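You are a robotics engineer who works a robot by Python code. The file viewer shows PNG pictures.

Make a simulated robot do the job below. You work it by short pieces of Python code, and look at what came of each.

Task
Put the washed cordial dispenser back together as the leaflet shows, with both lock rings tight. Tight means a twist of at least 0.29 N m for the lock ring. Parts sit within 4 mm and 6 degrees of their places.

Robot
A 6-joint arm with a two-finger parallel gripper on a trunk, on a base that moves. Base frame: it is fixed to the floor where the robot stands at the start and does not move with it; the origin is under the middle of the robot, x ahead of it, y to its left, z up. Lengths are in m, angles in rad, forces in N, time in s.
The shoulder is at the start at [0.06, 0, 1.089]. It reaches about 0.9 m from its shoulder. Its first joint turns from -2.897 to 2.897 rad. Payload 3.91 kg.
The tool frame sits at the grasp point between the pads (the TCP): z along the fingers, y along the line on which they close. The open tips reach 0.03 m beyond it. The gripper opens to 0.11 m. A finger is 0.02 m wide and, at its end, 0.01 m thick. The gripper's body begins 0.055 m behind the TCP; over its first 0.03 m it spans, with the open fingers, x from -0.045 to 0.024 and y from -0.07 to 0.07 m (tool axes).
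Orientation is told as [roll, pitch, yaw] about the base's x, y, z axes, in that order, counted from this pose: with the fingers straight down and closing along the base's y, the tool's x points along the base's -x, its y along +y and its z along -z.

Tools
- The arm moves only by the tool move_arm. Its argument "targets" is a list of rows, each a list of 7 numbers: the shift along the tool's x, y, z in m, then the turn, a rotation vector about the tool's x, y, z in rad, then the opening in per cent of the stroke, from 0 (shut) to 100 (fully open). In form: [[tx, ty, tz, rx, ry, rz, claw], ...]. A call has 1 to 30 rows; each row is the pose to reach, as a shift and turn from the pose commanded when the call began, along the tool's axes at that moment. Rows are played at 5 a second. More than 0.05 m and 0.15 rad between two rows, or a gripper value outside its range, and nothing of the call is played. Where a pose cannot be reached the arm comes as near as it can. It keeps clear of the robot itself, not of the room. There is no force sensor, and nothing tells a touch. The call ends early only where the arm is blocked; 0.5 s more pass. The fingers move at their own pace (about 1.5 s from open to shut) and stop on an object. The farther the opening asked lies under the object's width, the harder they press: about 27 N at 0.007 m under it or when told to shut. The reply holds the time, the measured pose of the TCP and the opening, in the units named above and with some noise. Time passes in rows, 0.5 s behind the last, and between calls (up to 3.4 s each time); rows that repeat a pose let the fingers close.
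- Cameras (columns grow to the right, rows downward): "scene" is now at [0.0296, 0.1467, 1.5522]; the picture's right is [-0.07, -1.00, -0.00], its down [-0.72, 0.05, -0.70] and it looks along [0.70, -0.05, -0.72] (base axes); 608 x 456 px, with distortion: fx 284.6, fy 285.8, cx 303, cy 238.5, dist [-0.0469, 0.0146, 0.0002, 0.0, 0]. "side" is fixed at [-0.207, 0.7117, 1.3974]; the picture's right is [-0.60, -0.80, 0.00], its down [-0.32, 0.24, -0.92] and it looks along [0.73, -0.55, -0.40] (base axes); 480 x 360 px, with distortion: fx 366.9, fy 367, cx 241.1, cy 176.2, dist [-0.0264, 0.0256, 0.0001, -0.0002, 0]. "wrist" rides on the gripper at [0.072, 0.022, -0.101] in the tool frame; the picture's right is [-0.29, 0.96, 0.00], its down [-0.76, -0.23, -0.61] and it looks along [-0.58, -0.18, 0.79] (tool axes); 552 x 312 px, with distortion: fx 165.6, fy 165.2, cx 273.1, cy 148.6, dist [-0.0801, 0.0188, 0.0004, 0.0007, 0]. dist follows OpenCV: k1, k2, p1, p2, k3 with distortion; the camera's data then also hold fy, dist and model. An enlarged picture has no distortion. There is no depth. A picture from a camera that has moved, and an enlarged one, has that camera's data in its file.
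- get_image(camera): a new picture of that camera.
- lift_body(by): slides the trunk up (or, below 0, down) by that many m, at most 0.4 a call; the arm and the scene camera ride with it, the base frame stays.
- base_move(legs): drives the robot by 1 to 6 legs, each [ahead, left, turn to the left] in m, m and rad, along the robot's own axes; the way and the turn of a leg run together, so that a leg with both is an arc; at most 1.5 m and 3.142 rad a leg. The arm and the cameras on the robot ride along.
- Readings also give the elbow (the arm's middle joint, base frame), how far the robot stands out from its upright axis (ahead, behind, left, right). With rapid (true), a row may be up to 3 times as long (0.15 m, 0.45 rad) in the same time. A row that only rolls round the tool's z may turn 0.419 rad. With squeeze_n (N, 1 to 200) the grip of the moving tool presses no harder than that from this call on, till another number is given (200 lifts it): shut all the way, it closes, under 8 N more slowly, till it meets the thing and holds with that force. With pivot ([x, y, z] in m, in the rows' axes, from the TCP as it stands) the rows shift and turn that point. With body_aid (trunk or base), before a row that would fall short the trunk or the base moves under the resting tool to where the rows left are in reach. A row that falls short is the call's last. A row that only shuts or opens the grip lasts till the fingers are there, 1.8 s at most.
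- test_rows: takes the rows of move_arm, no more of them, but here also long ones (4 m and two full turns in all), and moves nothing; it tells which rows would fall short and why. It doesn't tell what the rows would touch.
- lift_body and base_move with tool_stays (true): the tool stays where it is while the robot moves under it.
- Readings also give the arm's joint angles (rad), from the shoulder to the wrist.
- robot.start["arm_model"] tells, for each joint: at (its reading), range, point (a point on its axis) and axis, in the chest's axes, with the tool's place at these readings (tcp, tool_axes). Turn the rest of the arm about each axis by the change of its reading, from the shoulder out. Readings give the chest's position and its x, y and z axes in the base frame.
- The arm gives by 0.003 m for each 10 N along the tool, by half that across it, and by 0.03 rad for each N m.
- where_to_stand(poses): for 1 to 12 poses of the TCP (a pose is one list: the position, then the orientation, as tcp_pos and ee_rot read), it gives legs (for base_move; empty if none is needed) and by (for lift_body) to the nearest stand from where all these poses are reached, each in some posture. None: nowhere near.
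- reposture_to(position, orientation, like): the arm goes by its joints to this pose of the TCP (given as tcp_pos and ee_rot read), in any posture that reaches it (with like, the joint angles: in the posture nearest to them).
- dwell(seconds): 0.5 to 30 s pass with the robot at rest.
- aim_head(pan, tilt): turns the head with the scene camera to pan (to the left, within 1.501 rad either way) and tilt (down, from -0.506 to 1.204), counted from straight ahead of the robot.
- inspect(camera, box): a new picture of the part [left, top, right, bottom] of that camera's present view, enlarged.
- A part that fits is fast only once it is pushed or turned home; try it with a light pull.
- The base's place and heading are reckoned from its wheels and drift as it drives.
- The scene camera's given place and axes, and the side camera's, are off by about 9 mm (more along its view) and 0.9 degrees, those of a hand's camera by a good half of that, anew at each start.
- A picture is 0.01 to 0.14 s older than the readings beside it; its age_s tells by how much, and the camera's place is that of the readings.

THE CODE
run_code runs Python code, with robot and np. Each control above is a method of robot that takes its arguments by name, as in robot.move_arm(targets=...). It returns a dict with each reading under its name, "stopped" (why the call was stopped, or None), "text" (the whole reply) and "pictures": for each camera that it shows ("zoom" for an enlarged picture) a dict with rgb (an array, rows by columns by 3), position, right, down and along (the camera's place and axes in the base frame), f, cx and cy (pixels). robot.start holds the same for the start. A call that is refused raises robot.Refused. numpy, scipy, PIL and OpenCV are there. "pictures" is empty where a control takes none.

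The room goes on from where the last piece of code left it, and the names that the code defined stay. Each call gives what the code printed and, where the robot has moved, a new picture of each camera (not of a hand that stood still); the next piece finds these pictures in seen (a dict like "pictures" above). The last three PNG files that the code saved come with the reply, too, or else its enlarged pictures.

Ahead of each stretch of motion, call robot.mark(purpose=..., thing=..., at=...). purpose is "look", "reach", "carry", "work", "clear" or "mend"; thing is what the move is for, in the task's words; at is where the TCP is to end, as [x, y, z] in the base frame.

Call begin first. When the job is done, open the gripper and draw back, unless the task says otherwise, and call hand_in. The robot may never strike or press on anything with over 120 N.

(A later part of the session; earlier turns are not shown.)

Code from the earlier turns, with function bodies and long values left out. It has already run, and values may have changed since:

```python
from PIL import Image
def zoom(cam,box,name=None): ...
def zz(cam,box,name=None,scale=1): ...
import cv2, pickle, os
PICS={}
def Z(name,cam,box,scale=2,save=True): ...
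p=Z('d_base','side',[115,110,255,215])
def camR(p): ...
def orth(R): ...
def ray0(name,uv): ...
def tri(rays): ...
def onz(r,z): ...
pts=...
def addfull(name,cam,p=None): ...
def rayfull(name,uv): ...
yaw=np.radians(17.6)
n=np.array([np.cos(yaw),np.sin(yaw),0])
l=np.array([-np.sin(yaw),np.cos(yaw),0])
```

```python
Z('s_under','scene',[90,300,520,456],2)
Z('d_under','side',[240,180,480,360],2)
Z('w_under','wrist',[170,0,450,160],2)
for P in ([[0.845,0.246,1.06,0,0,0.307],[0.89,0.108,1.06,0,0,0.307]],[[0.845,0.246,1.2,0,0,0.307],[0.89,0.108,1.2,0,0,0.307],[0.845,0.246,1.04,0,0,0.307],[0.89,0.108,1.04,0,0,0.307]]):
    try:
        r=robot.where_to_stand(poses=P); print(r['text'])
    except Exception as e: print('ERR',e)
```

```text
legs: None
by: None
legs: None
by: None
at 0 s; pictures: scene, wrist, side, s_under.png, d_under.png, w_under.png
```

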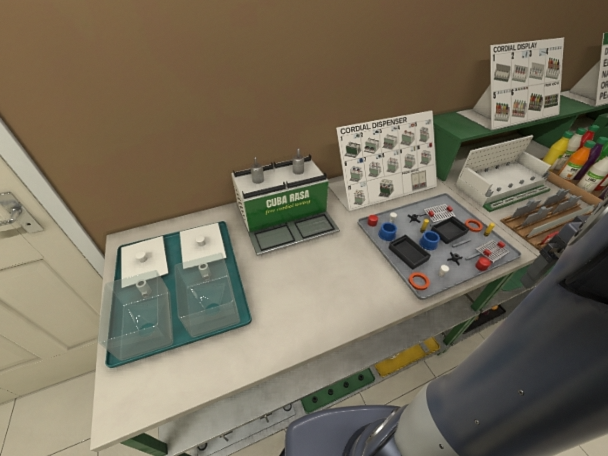

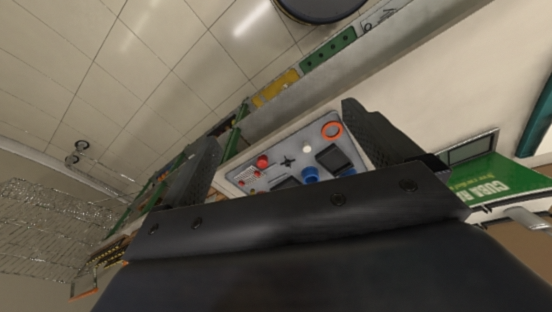

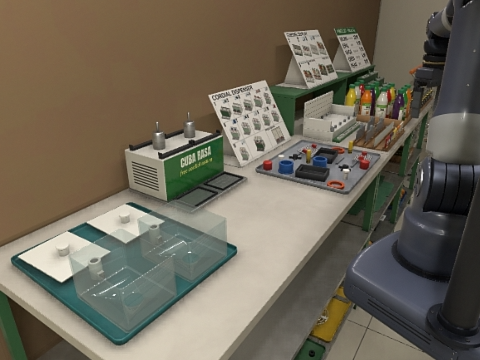

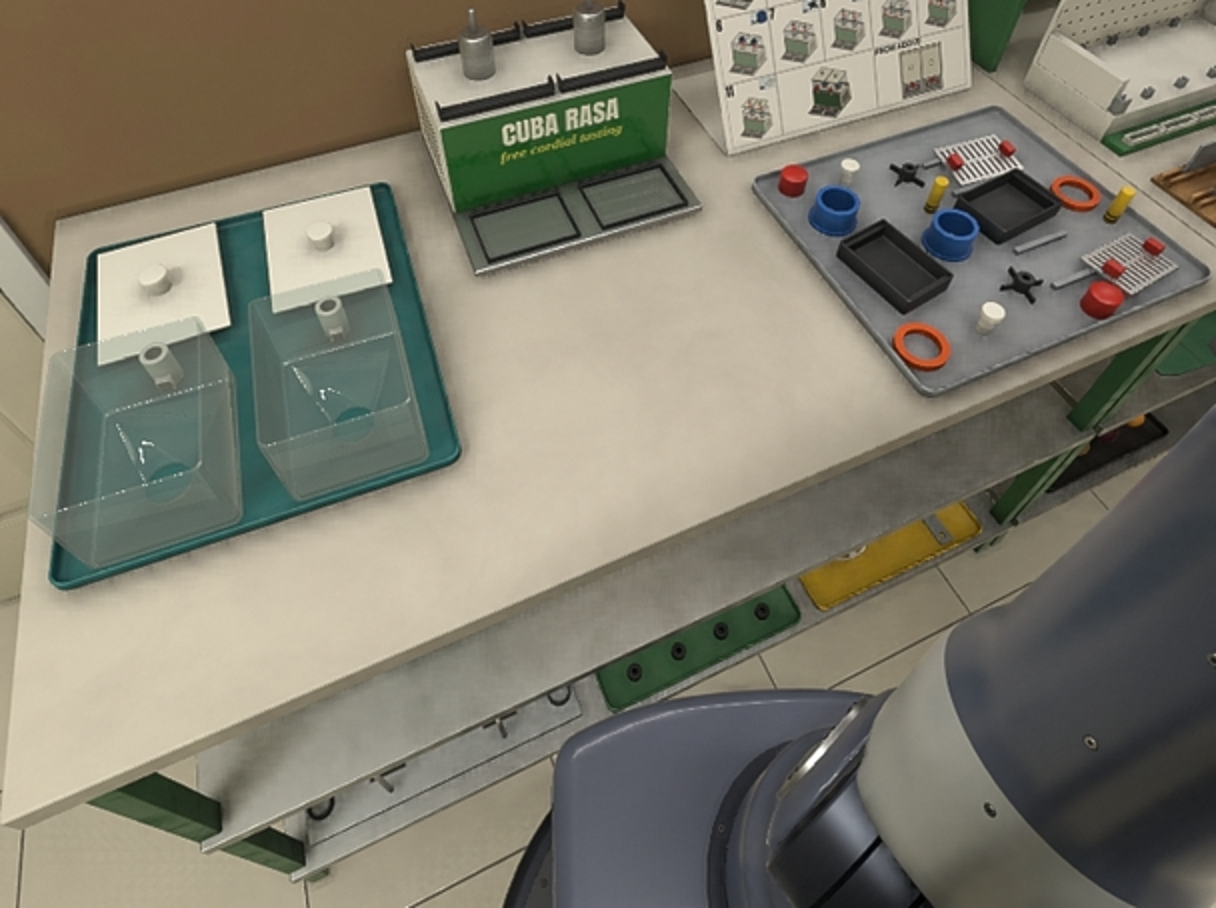

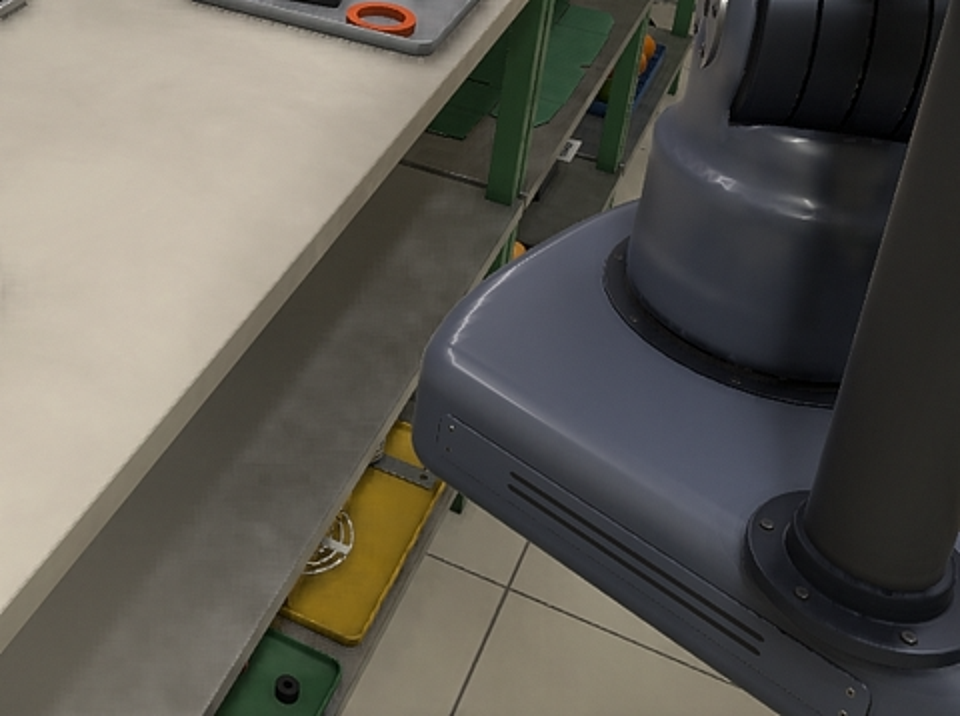

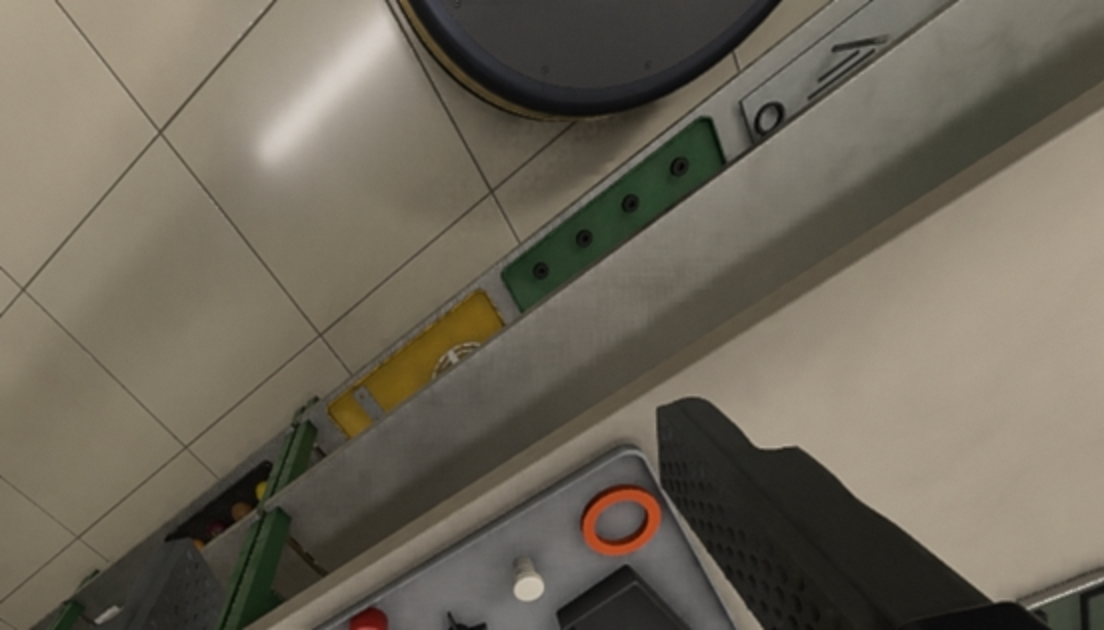

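```python
def wts(P):
    try:
        r=robot.where_to_stand(poses=[list(map(float,p)) for p in P]); return r.get('legs'),r.get('by')
    except Exception as e: return ('ERR',str(e))
c=np.array([0.845,0.246,1.06])
for back in [0.02,0.04,0.06,0.08,0.10,0.12,0.14,0.2]:
    p=c-n*back
    print(back,wts([[*p,0,0,0.307]]))
for pit in [-0.2,-0.3,-0.4,-0.5,-0.6,-0.8,0.4]:
    print('pitch',pit,wts([[*c,0,pit,0.307]]))
```

```text
0.02 (None, None)
0.04 (None, None)
0.06 (None, None)
0.08 (None, None)
0.1 (None, None)
0.12 (None, None)
0.14 (None, None)
0.2 ([[0.0, 0.075, 0.0]], 0.0)
pitch -0.2 (None, None)
pitch -0.3 (None, None)
pitch -0.4 (None, None)
pitch -0.5 (None, None)
pitch -0.6 (None, None)
pitch -0.8 (None, None)
pitch 0.4 (None, None)
at 0 s; pictures: scene, wrist, side
```

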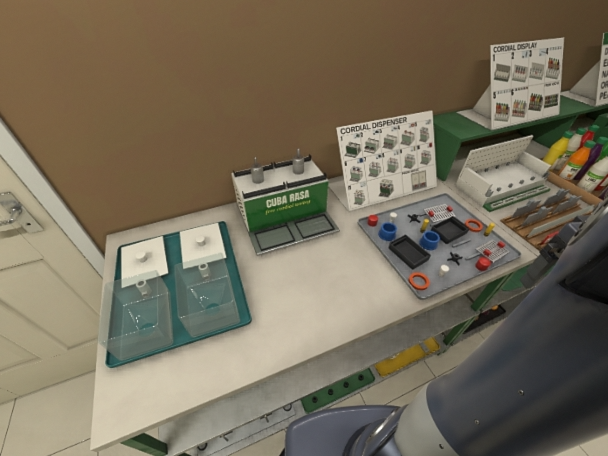

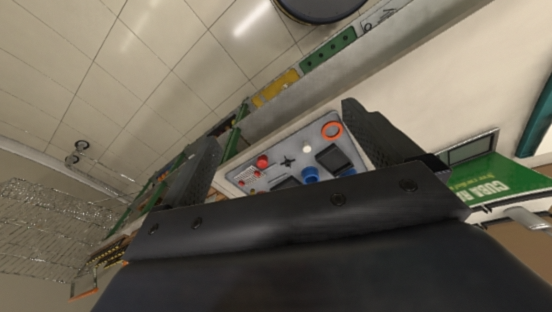

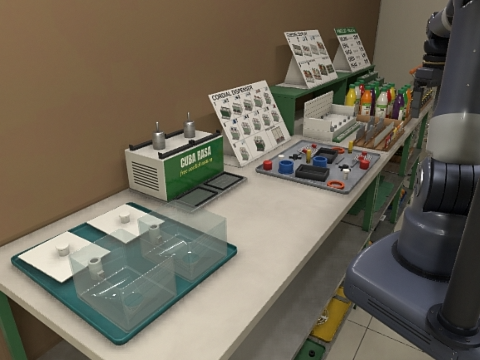

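```python
def show(k,rays):
    x,e=tri(rays); print(k,x,e,'depth',round(x@n,3),'left',round(x@l,3)); return x
show('green knob R',[ray0('s_under',(762,611)),ray0('w_under',(541,270)),ray0('d_under',(287,686))])
show('green knob L',[ray0('s_under',(634,672)),ray0('w_under',(679,166))])
show('yellow corner L',[ray0('s_under',(822,610)),ray0('w_under',(483,290)),ray0('d_under',(354,644))])
show('yellow corner R',[ray0('s_under',(982,532)),ray0('w_under',(329,405))])
show('upper shelf R',[ray0('s_under',(1090,430)),ray0('d_under',(521,206))])
show('foot R',[ray0('s_under',(980,552)),ray0('d_under',(457,510))])
show('gasket',[ray0('s_under',(921,345)),ray0('d_under',(381,13)),ray0('w_under',(622,521))])
for z in (0.15,0.2,0.25,0.3):
    print(z,[ (round(float(onz(ray0('s_under',uv),z)@n),3)) for uv in [(295,880),(610,722),(990,535)]], 'base rim r',[round(float(np.hypot(*onz(ray0('w_under',uv),z)[:2])),3) for uv in [(405,0),(470,80),(590,116),(700,75),(780,0)]])
for z in (0.5,0.55,0.6):
    print(z,[ (round(float(onz(ray0('s_under',uv),z)@n),3)) for uv in [(203,850),(600,668),(1090,430)]])
show('chest corner',[ray0('s_under',(570,745)),ray0('d_under',(450,355))])
```

```text
green knob R [ 0.4651 -0.1508  0.1708] [3.9, 1.9, 4.8] depth 0.398 left -0.284
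green knob L [0.387  0.0726 0.1572] [0.0, 0.0] depth 0.391 left -0.048
yellow corner L [ 0.4643 -0.2506  0.165 ] [6.5, 3.0, 3.6] depth 0.367 left -0.379
yellow corner R [ 0.5675 -0.567   0.1819] [3.7, 3.7] depth 0.37 left -0.712
upper shelf R [ 0.5857 -0.6317  0.4942] [1.4, 1.4] depth 0.367 left -0.779
foot R [ 0.5883 -0.6174  0.0419] [8.6, 8.6] depth 0.374 left -0.766
gasket [ 0.4959 -0.2216  0.8802] [4.4, 6.4, 2.4] depth 0.406 left -0.361
0.15 [0.325, 0.342, 0.363] base rim r [0.288, 0.287, 0.292, 0.306, 0.317]
0.2 [0.316, 0.332, 0.352] base rim r [0.291, 0.291, 0.291, 0.297, 0.302]
0.25 [0.307, 0.322, 0.342] base rim r [0.295, 0.295, 0.291, 0.29, 0.288]
0.3 [0.298, 0.313, 0.332] base rim r [0.298, 0.299, 0.292, 0.283, 0.274]
0.5 [0.323, 0.332, 0.364]
0.55 [0.311, 0.319, 0.35]
0.6 [0.299, 0.307, 0.337]
chest corner [0.1469 0.1606 0.9238] [1.9, 1.9] depth 0.189 left 0.109
at 0 s; pictures: none, as the robot has not moved
```

```python
STAND=0
def Z(name,cam,box,scale=2,save=True):
    r=robot.inspect(camera=cam,box=[float(b) for b in box])
    p=dict(r['pictures']['zoom']); p['cam']=cam; p['scale']=scale; p['box']=box; p['stand']=STAND
    PICS[name]=p
    if save: saveim(name)
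    return p
def getim(name):
    p=PICS[name]; im=Image.fromarray(p['rgb']); s=p['scale']
    return im.resize((int(im.width*s),int(im.height*s)),Image.BICUBIC)
def saveim(name): getim(name).save(name+'.png')
for p in PICS.values(): p['stand']=0
Z('s0_top','scene',[228,143,329,219])
Z('s0_plate','scene',[243,192,344,268])
Z('d0_top','side',[120,108,226,188])
Z('d0_plate','side',[160,155,256,227],save=False)
for k in ['s0_top','s0_plate','d0_top']: print({a:b for a,b in PICS[k].items() if a!='rgb'})
```

```text
{'position': array([0.0296, 0.1467, 1.5522]), 'right': array([-0.0653, -0.9979, -0.0002]), 'down': array([-0.7157,  0.047 , -0.6968]), 'along': array([ 0.6953, -0.0454, -0.7173]), 'f': 1692.5, 'cx': 451.1, 'cy': 570.0, 'age_s': 0.095, 'cam': 'scene', 'scale': 2, 'box': [228, 143, 329, 219], 'stand': 0}
{'position': array([0.0296, 0.1467, 1.5522]), 'right': array([-0.0653, -0.9979, -0.0002]), 'down': array([-0.7157,  0.047 , -0.6968]), 'along': array([ 0.6953, -0.0454, -0.7173]), 'f': 1704.2, 'cx': 361.1, 'cy': 278.0, 'age_s': 0.095, 'cam': 'scene', 'scale': 2, 'box': [243, 192, 344, 268], 'stand': 0}
{'position': array([-0.207 ,  0.7117,  1.3974]), 'right': array([-0.601 , -0.7993,  0.    ]), 'down': array([-0.3176,  0.2389, -0.9176]), 'along': array([ 0.7334, -0.5515, -0.3974]), 'f': 1639.3, 'cx': 545.0, 'cy': 305.4, 'age_s': 0.098, 'cam': 'side', 'scale': 2, 'box': [120, 108, 226, 188], 'stand': 0}
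at 0 s; pictures: s0_top.png, s0_plate.png, d0_top.png
```

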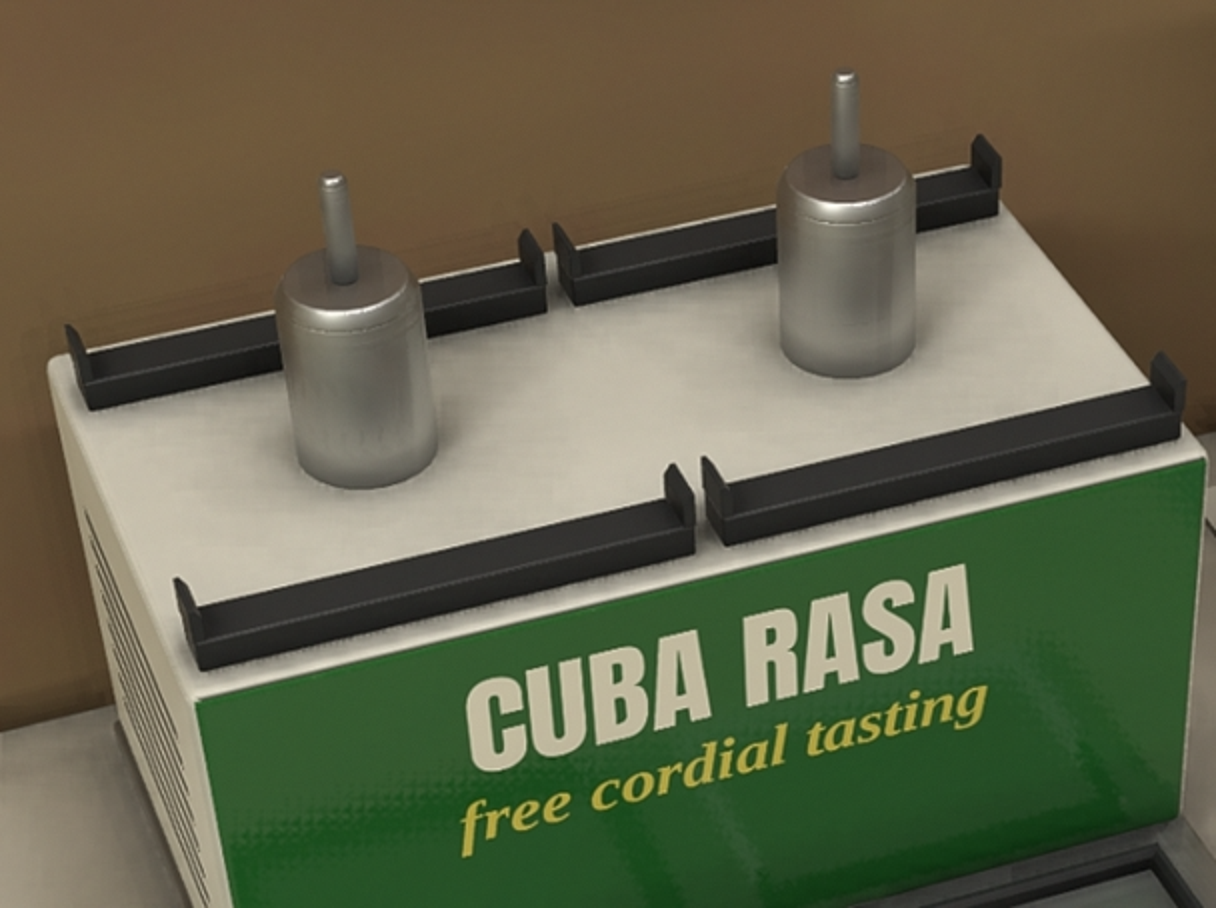

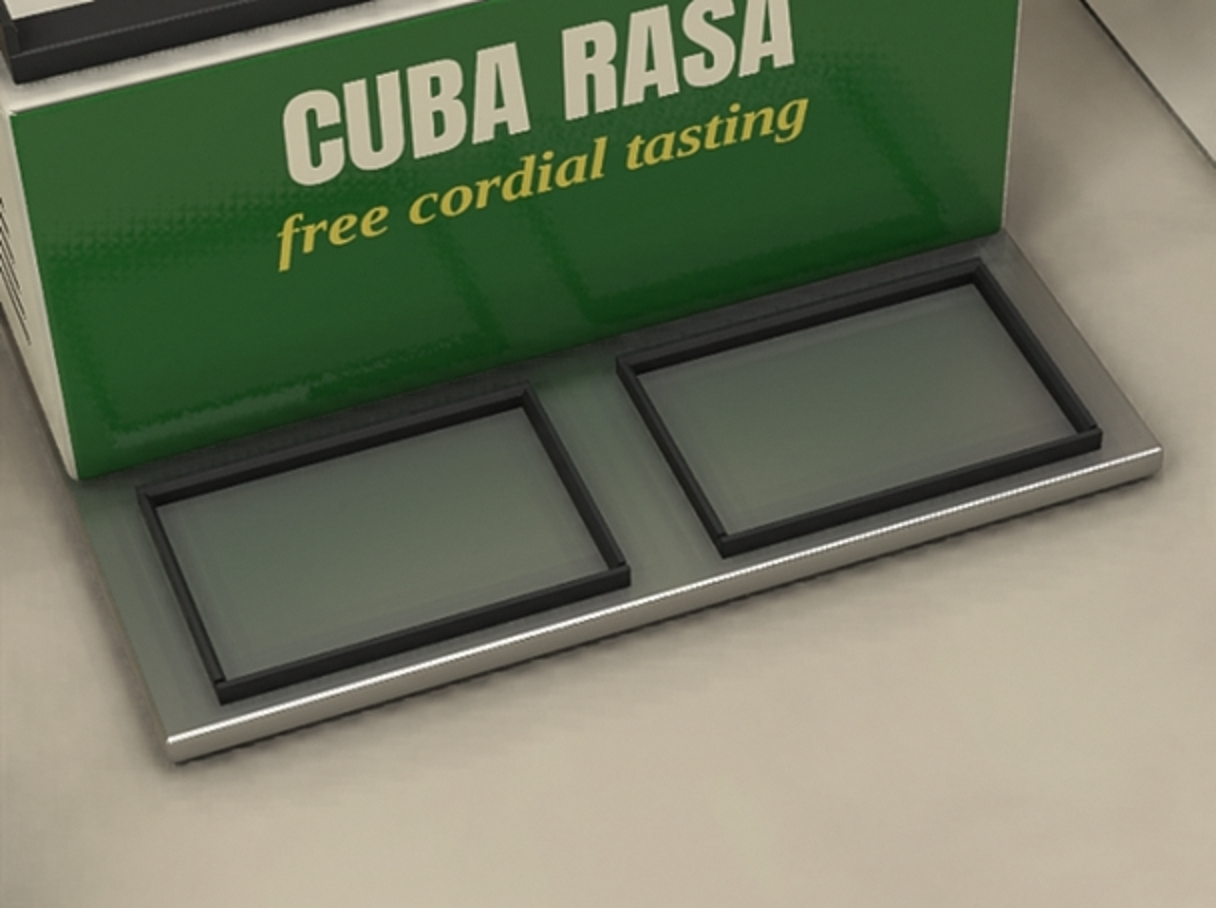

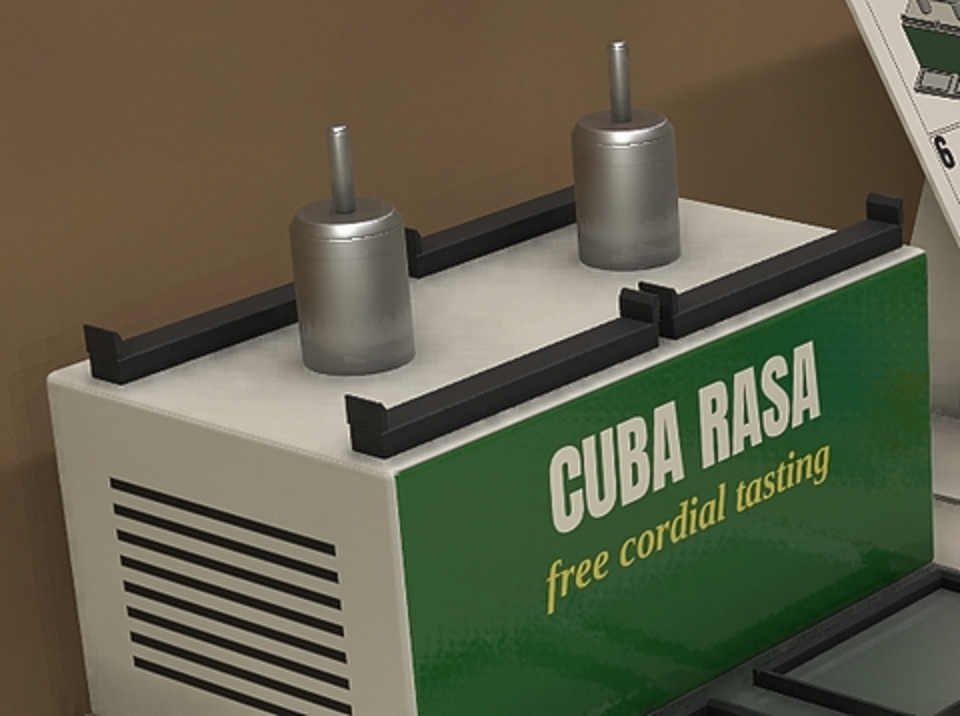

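```python
Z('s0_t1','scene',[354,203,455,279])
Z('s0_t2','scene',[425,198,526,274])
Z('s0_t3','scene',[398,228,499,304])
```

```text
at 0 s; pictures: s0_t1.png, s0_t2.png, s0_t3.png
```

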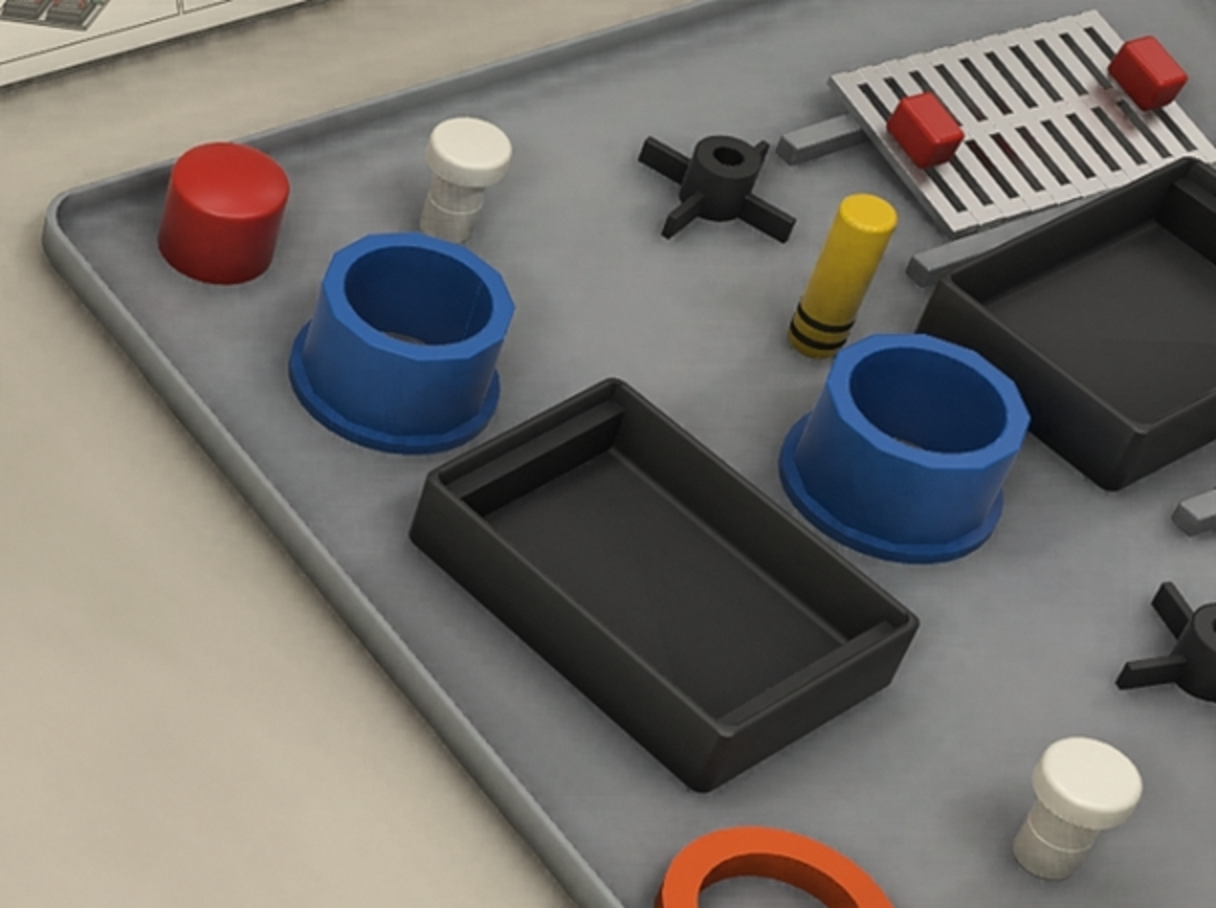

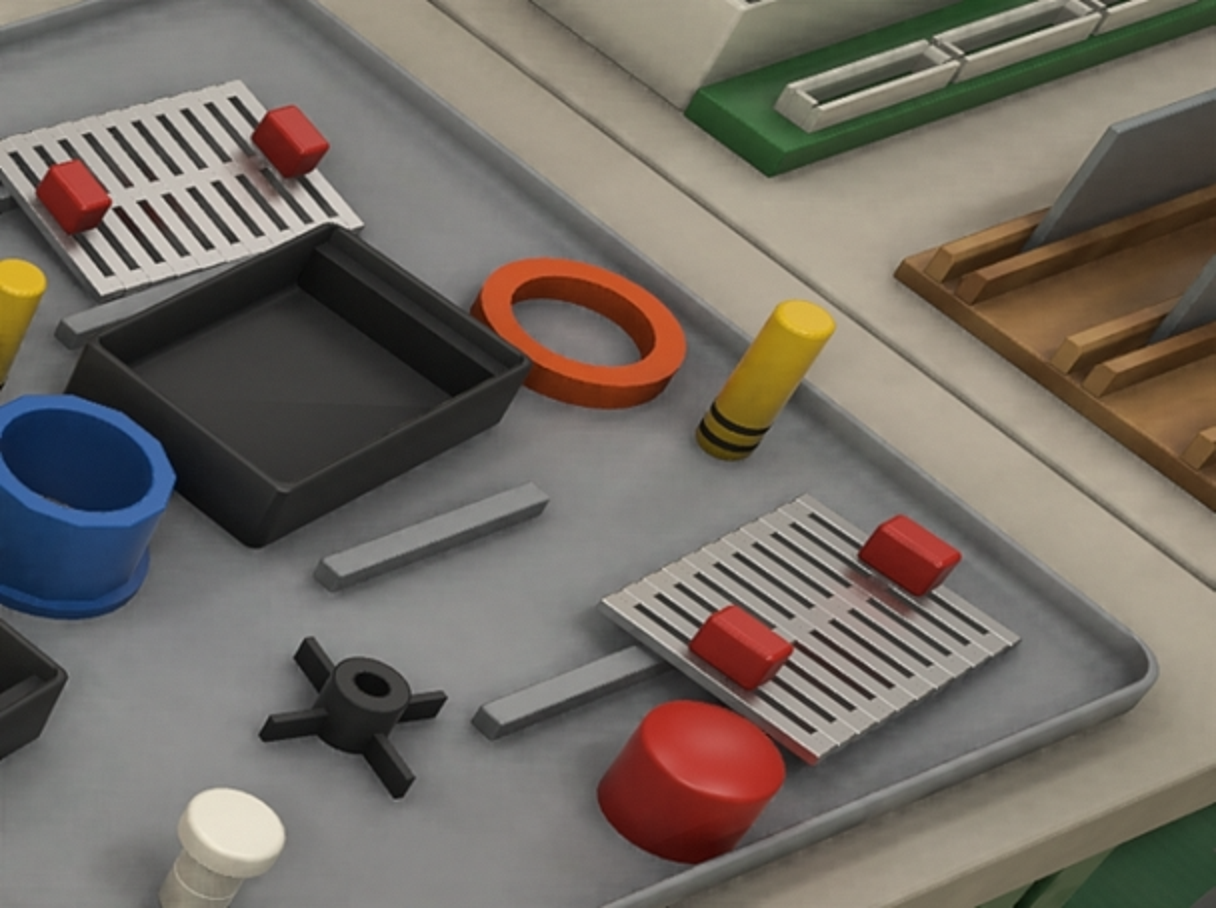

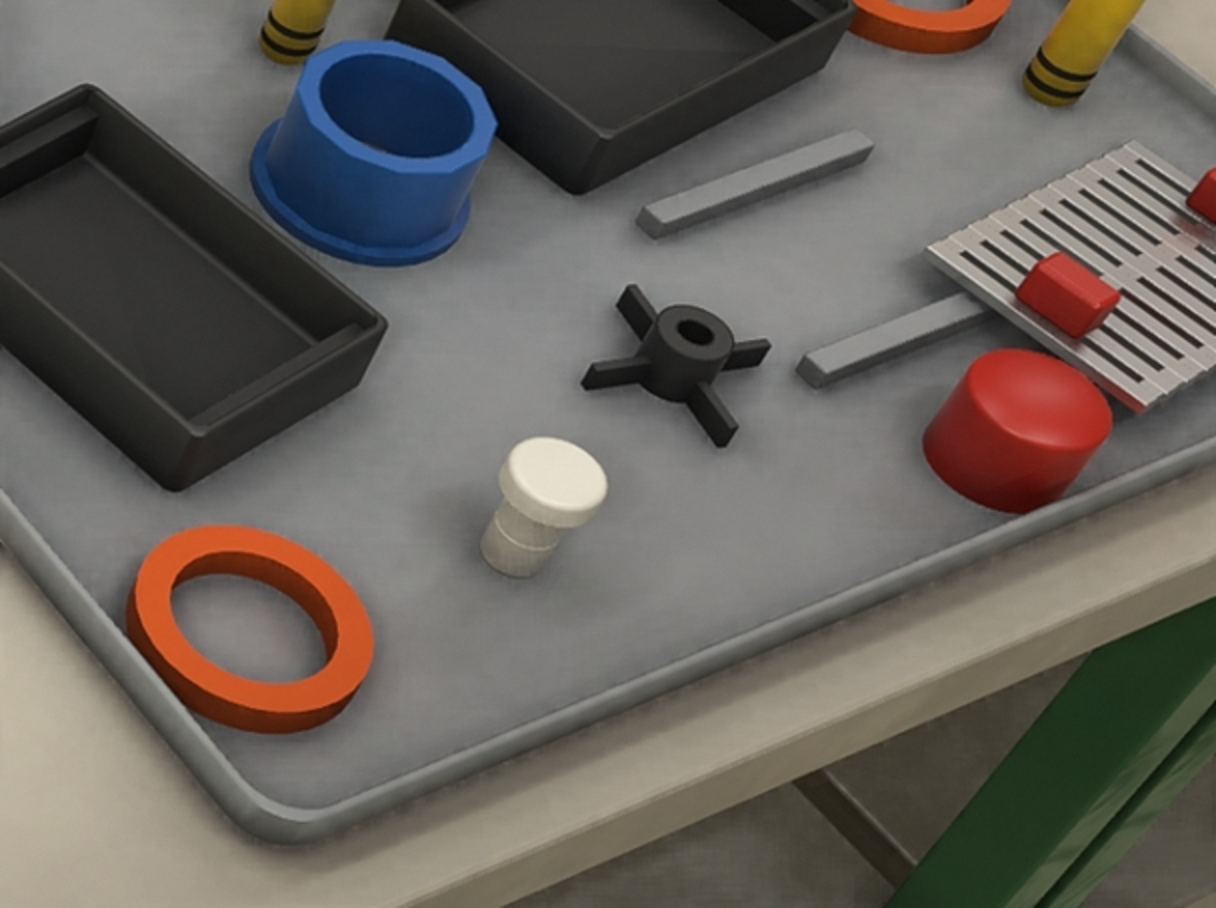

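```python
Z('d0_t1','side',[253,135,333,195],2.5)
Z('d0_t2','side',[305,135,385,195],2.5)
Z('w0_t','wrist',[222,103,372,203],2.2)
```

```text
at 0 s; pictures: d0_t1.png, d0_t2.png, w0_t.png
```

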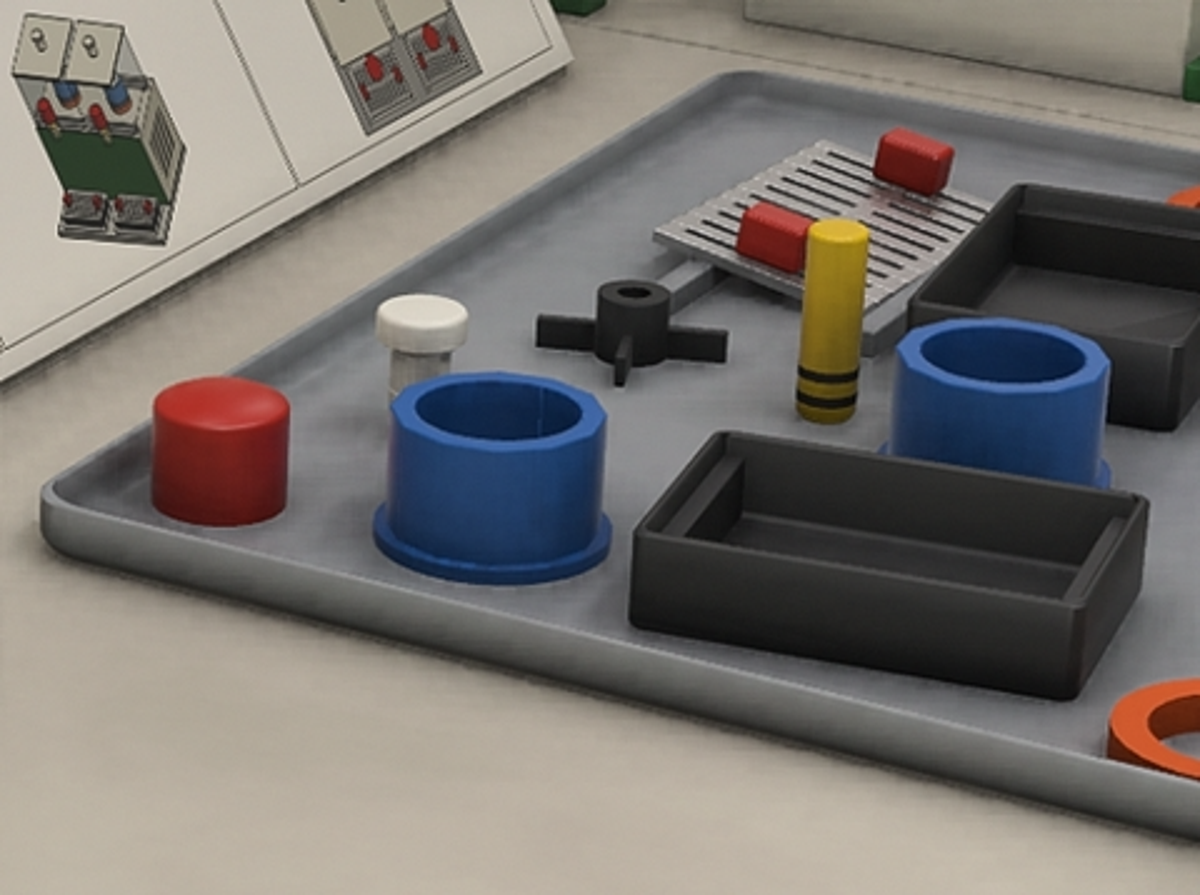

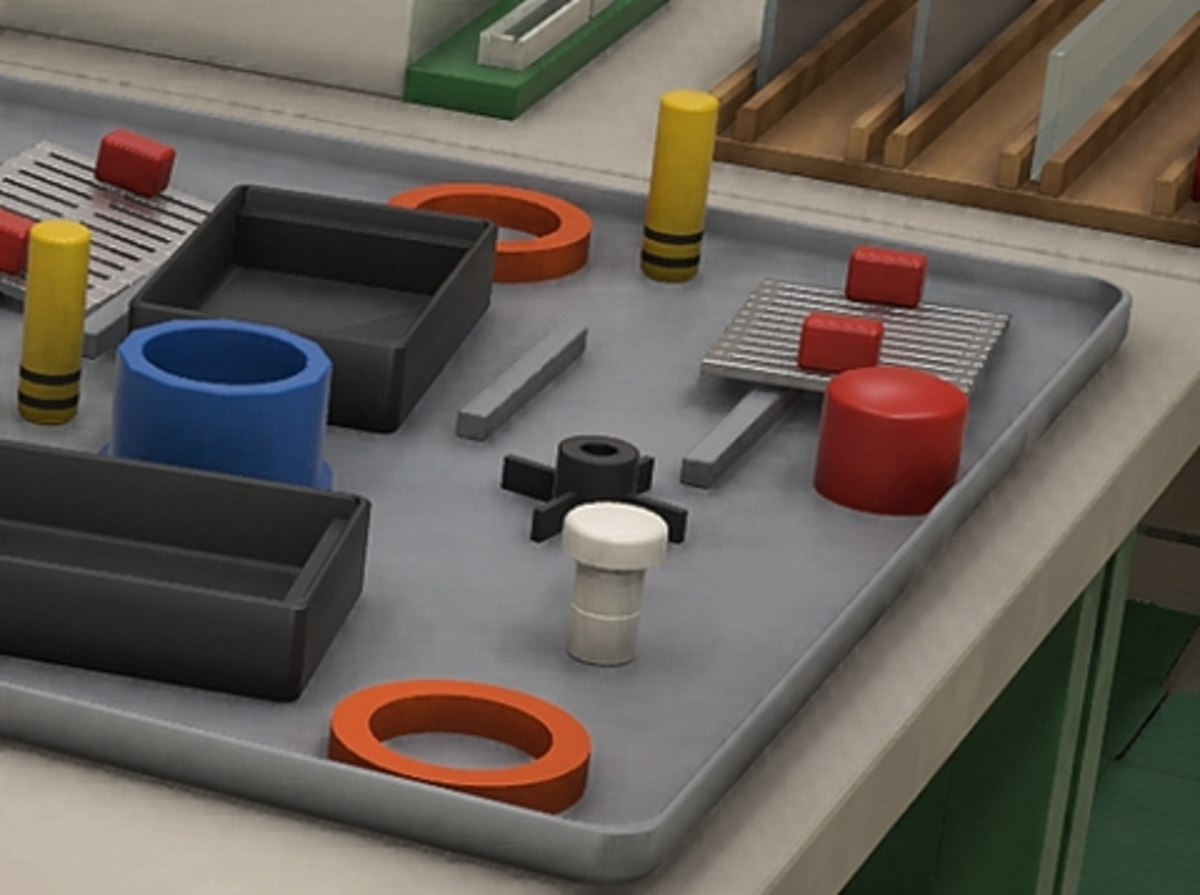

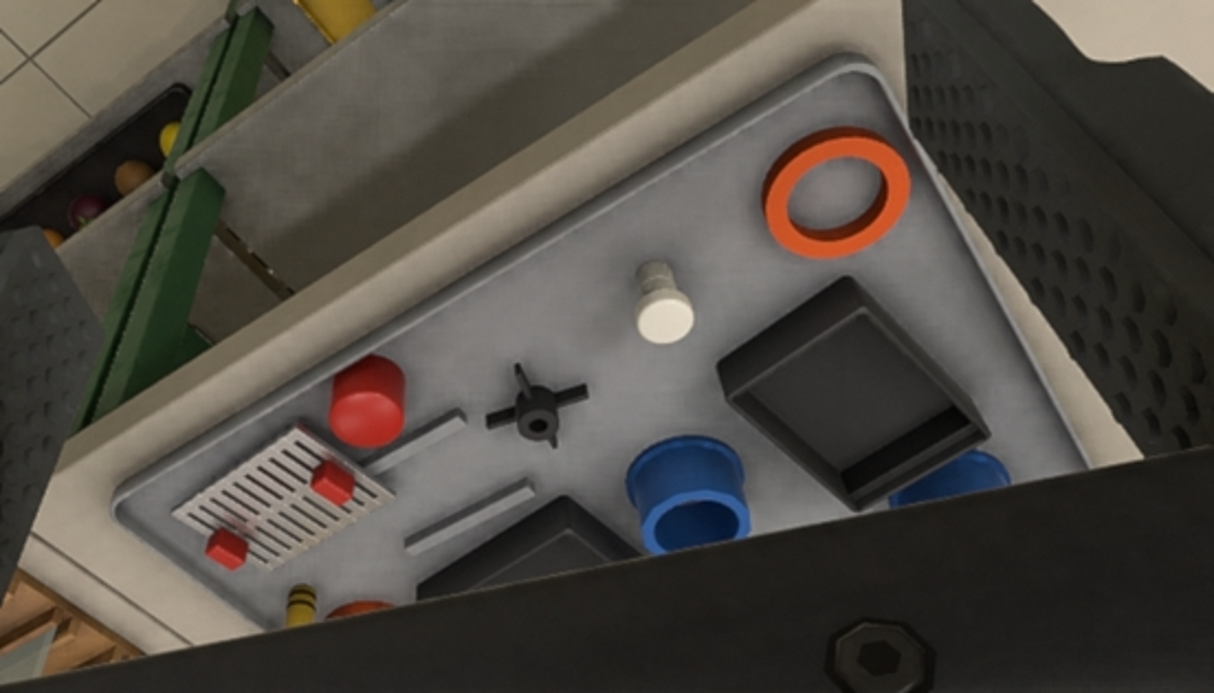

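```python
Z('s0_bR','scene',[160,250,270,332])
Z('s0_bL','scene',[85,268,205,366])
Z('s0_lid','scene',[115,215,235,295])
```

```text
at 0 s; pictures: s0_bR.png, s0_bL.png, s0_lid.png
```

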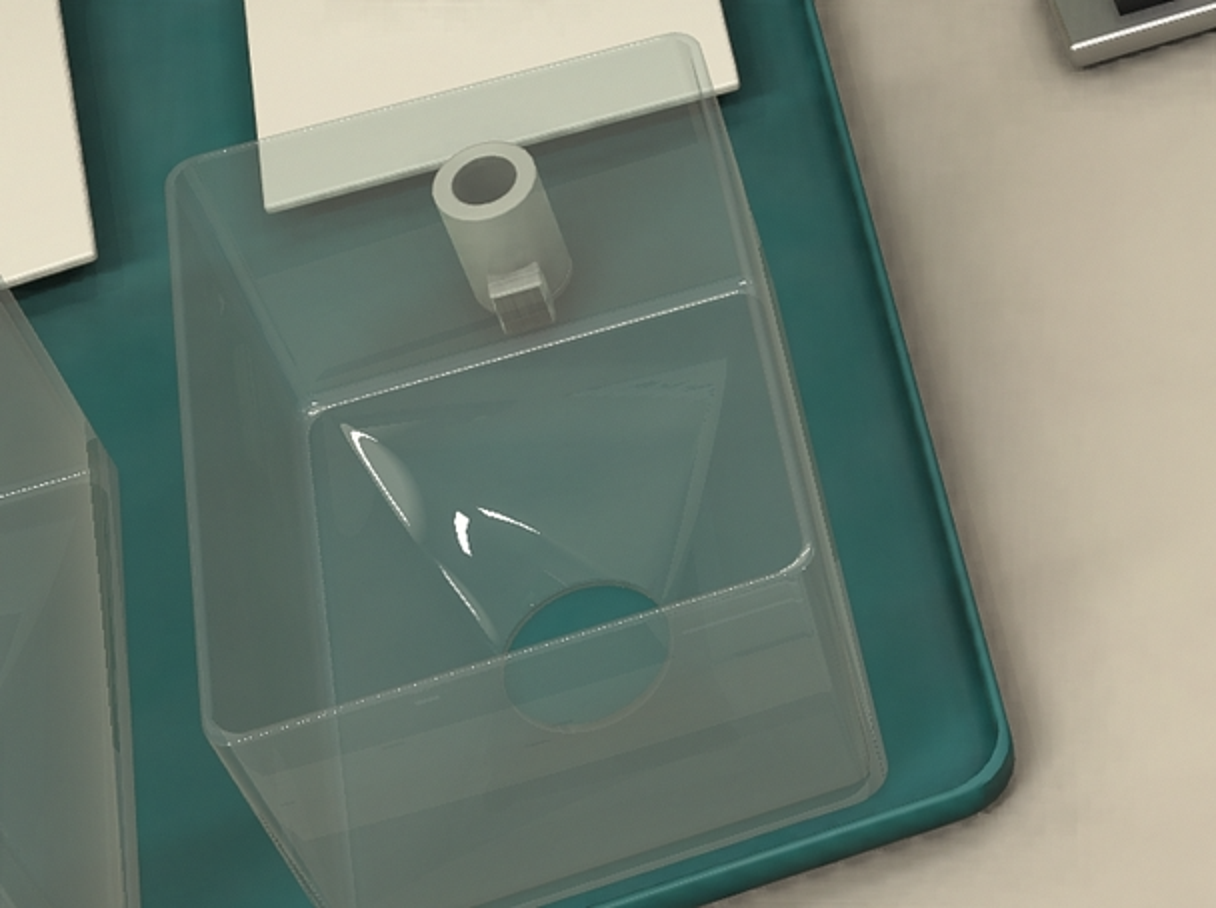

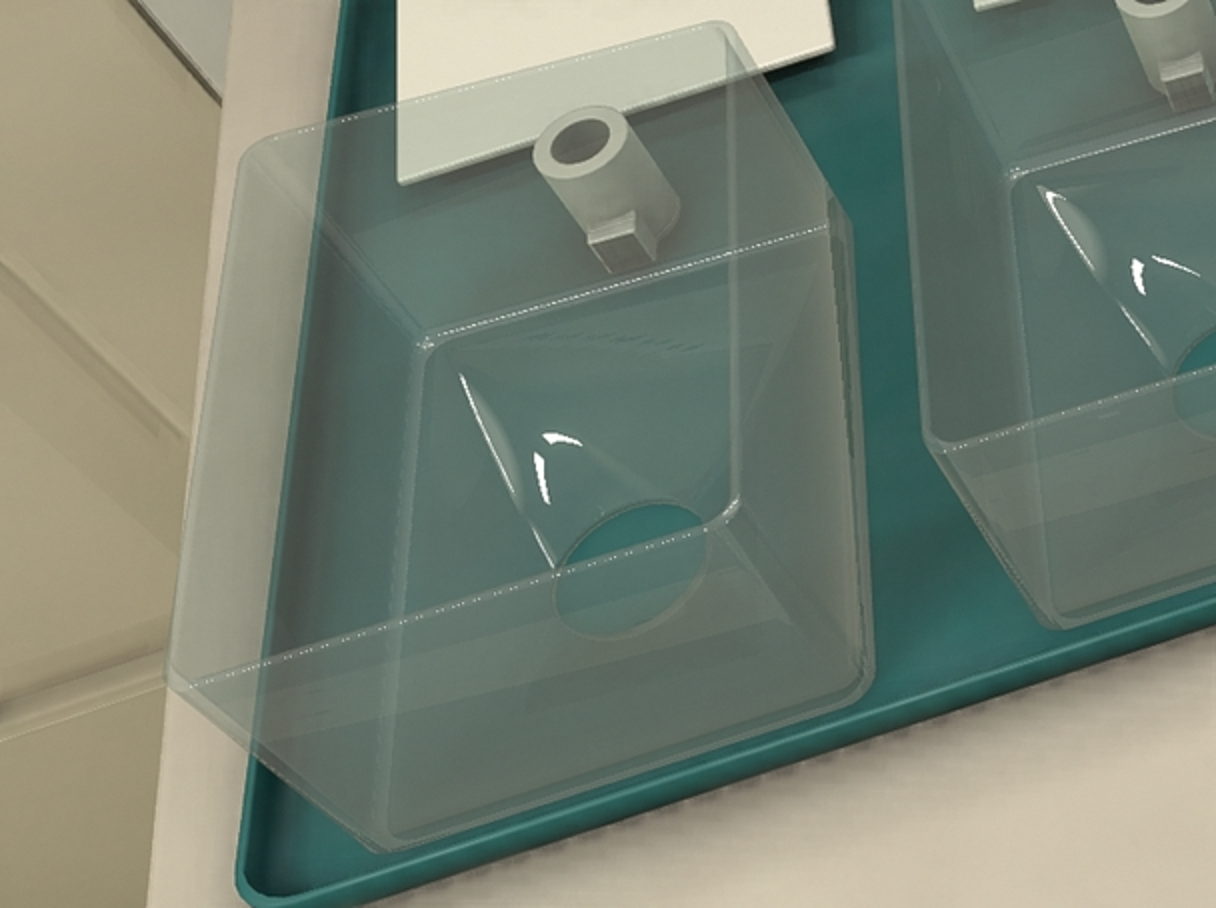

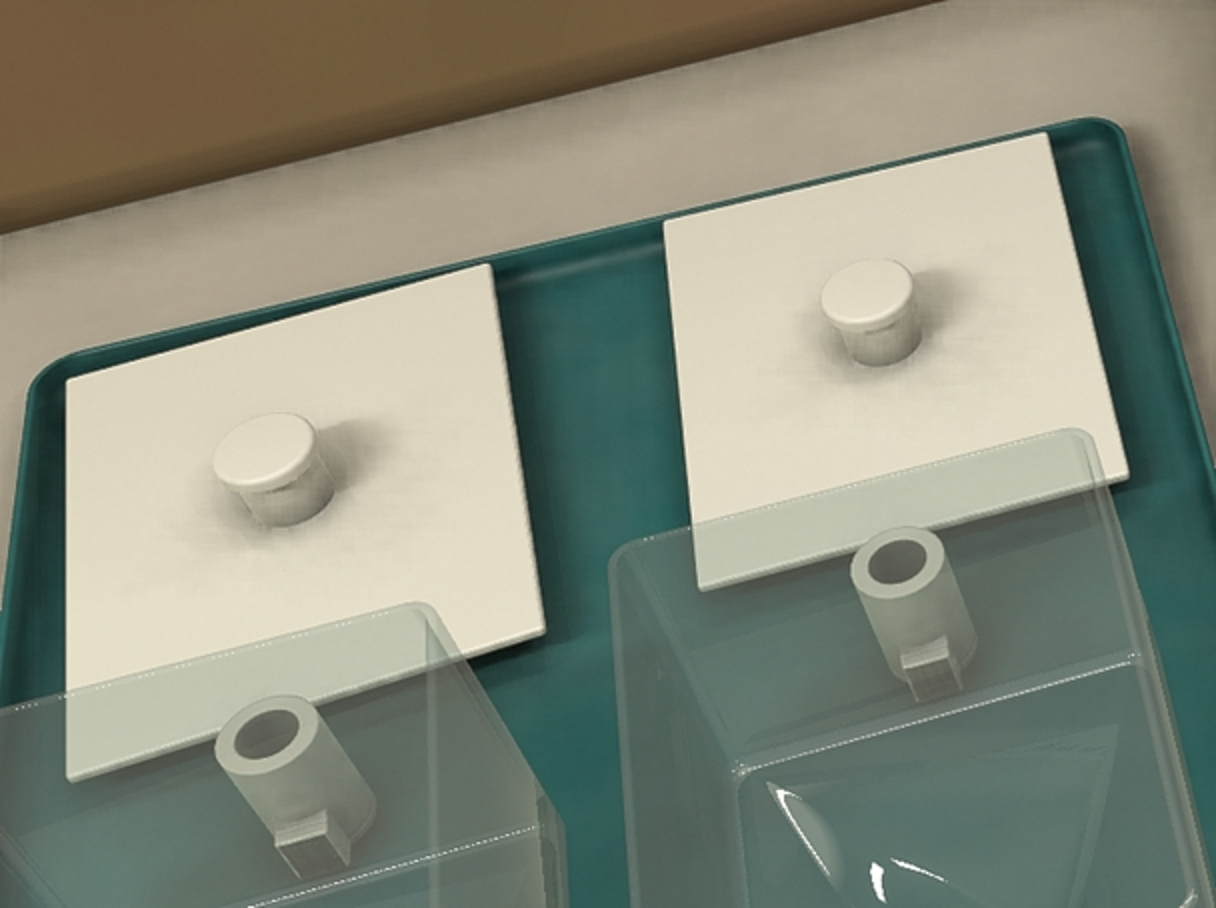

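```python
Z('d0_bR','side',[125,200,245,295],2.5)
Z('d0_bL','side',[55,232,195,337],2.5)
Z('d0_lid','side',[10,190,170,290],2.5)
```

```text
at 0 s; pictures: d0_bR.png, d0_bL.png, d0_lid.png
```

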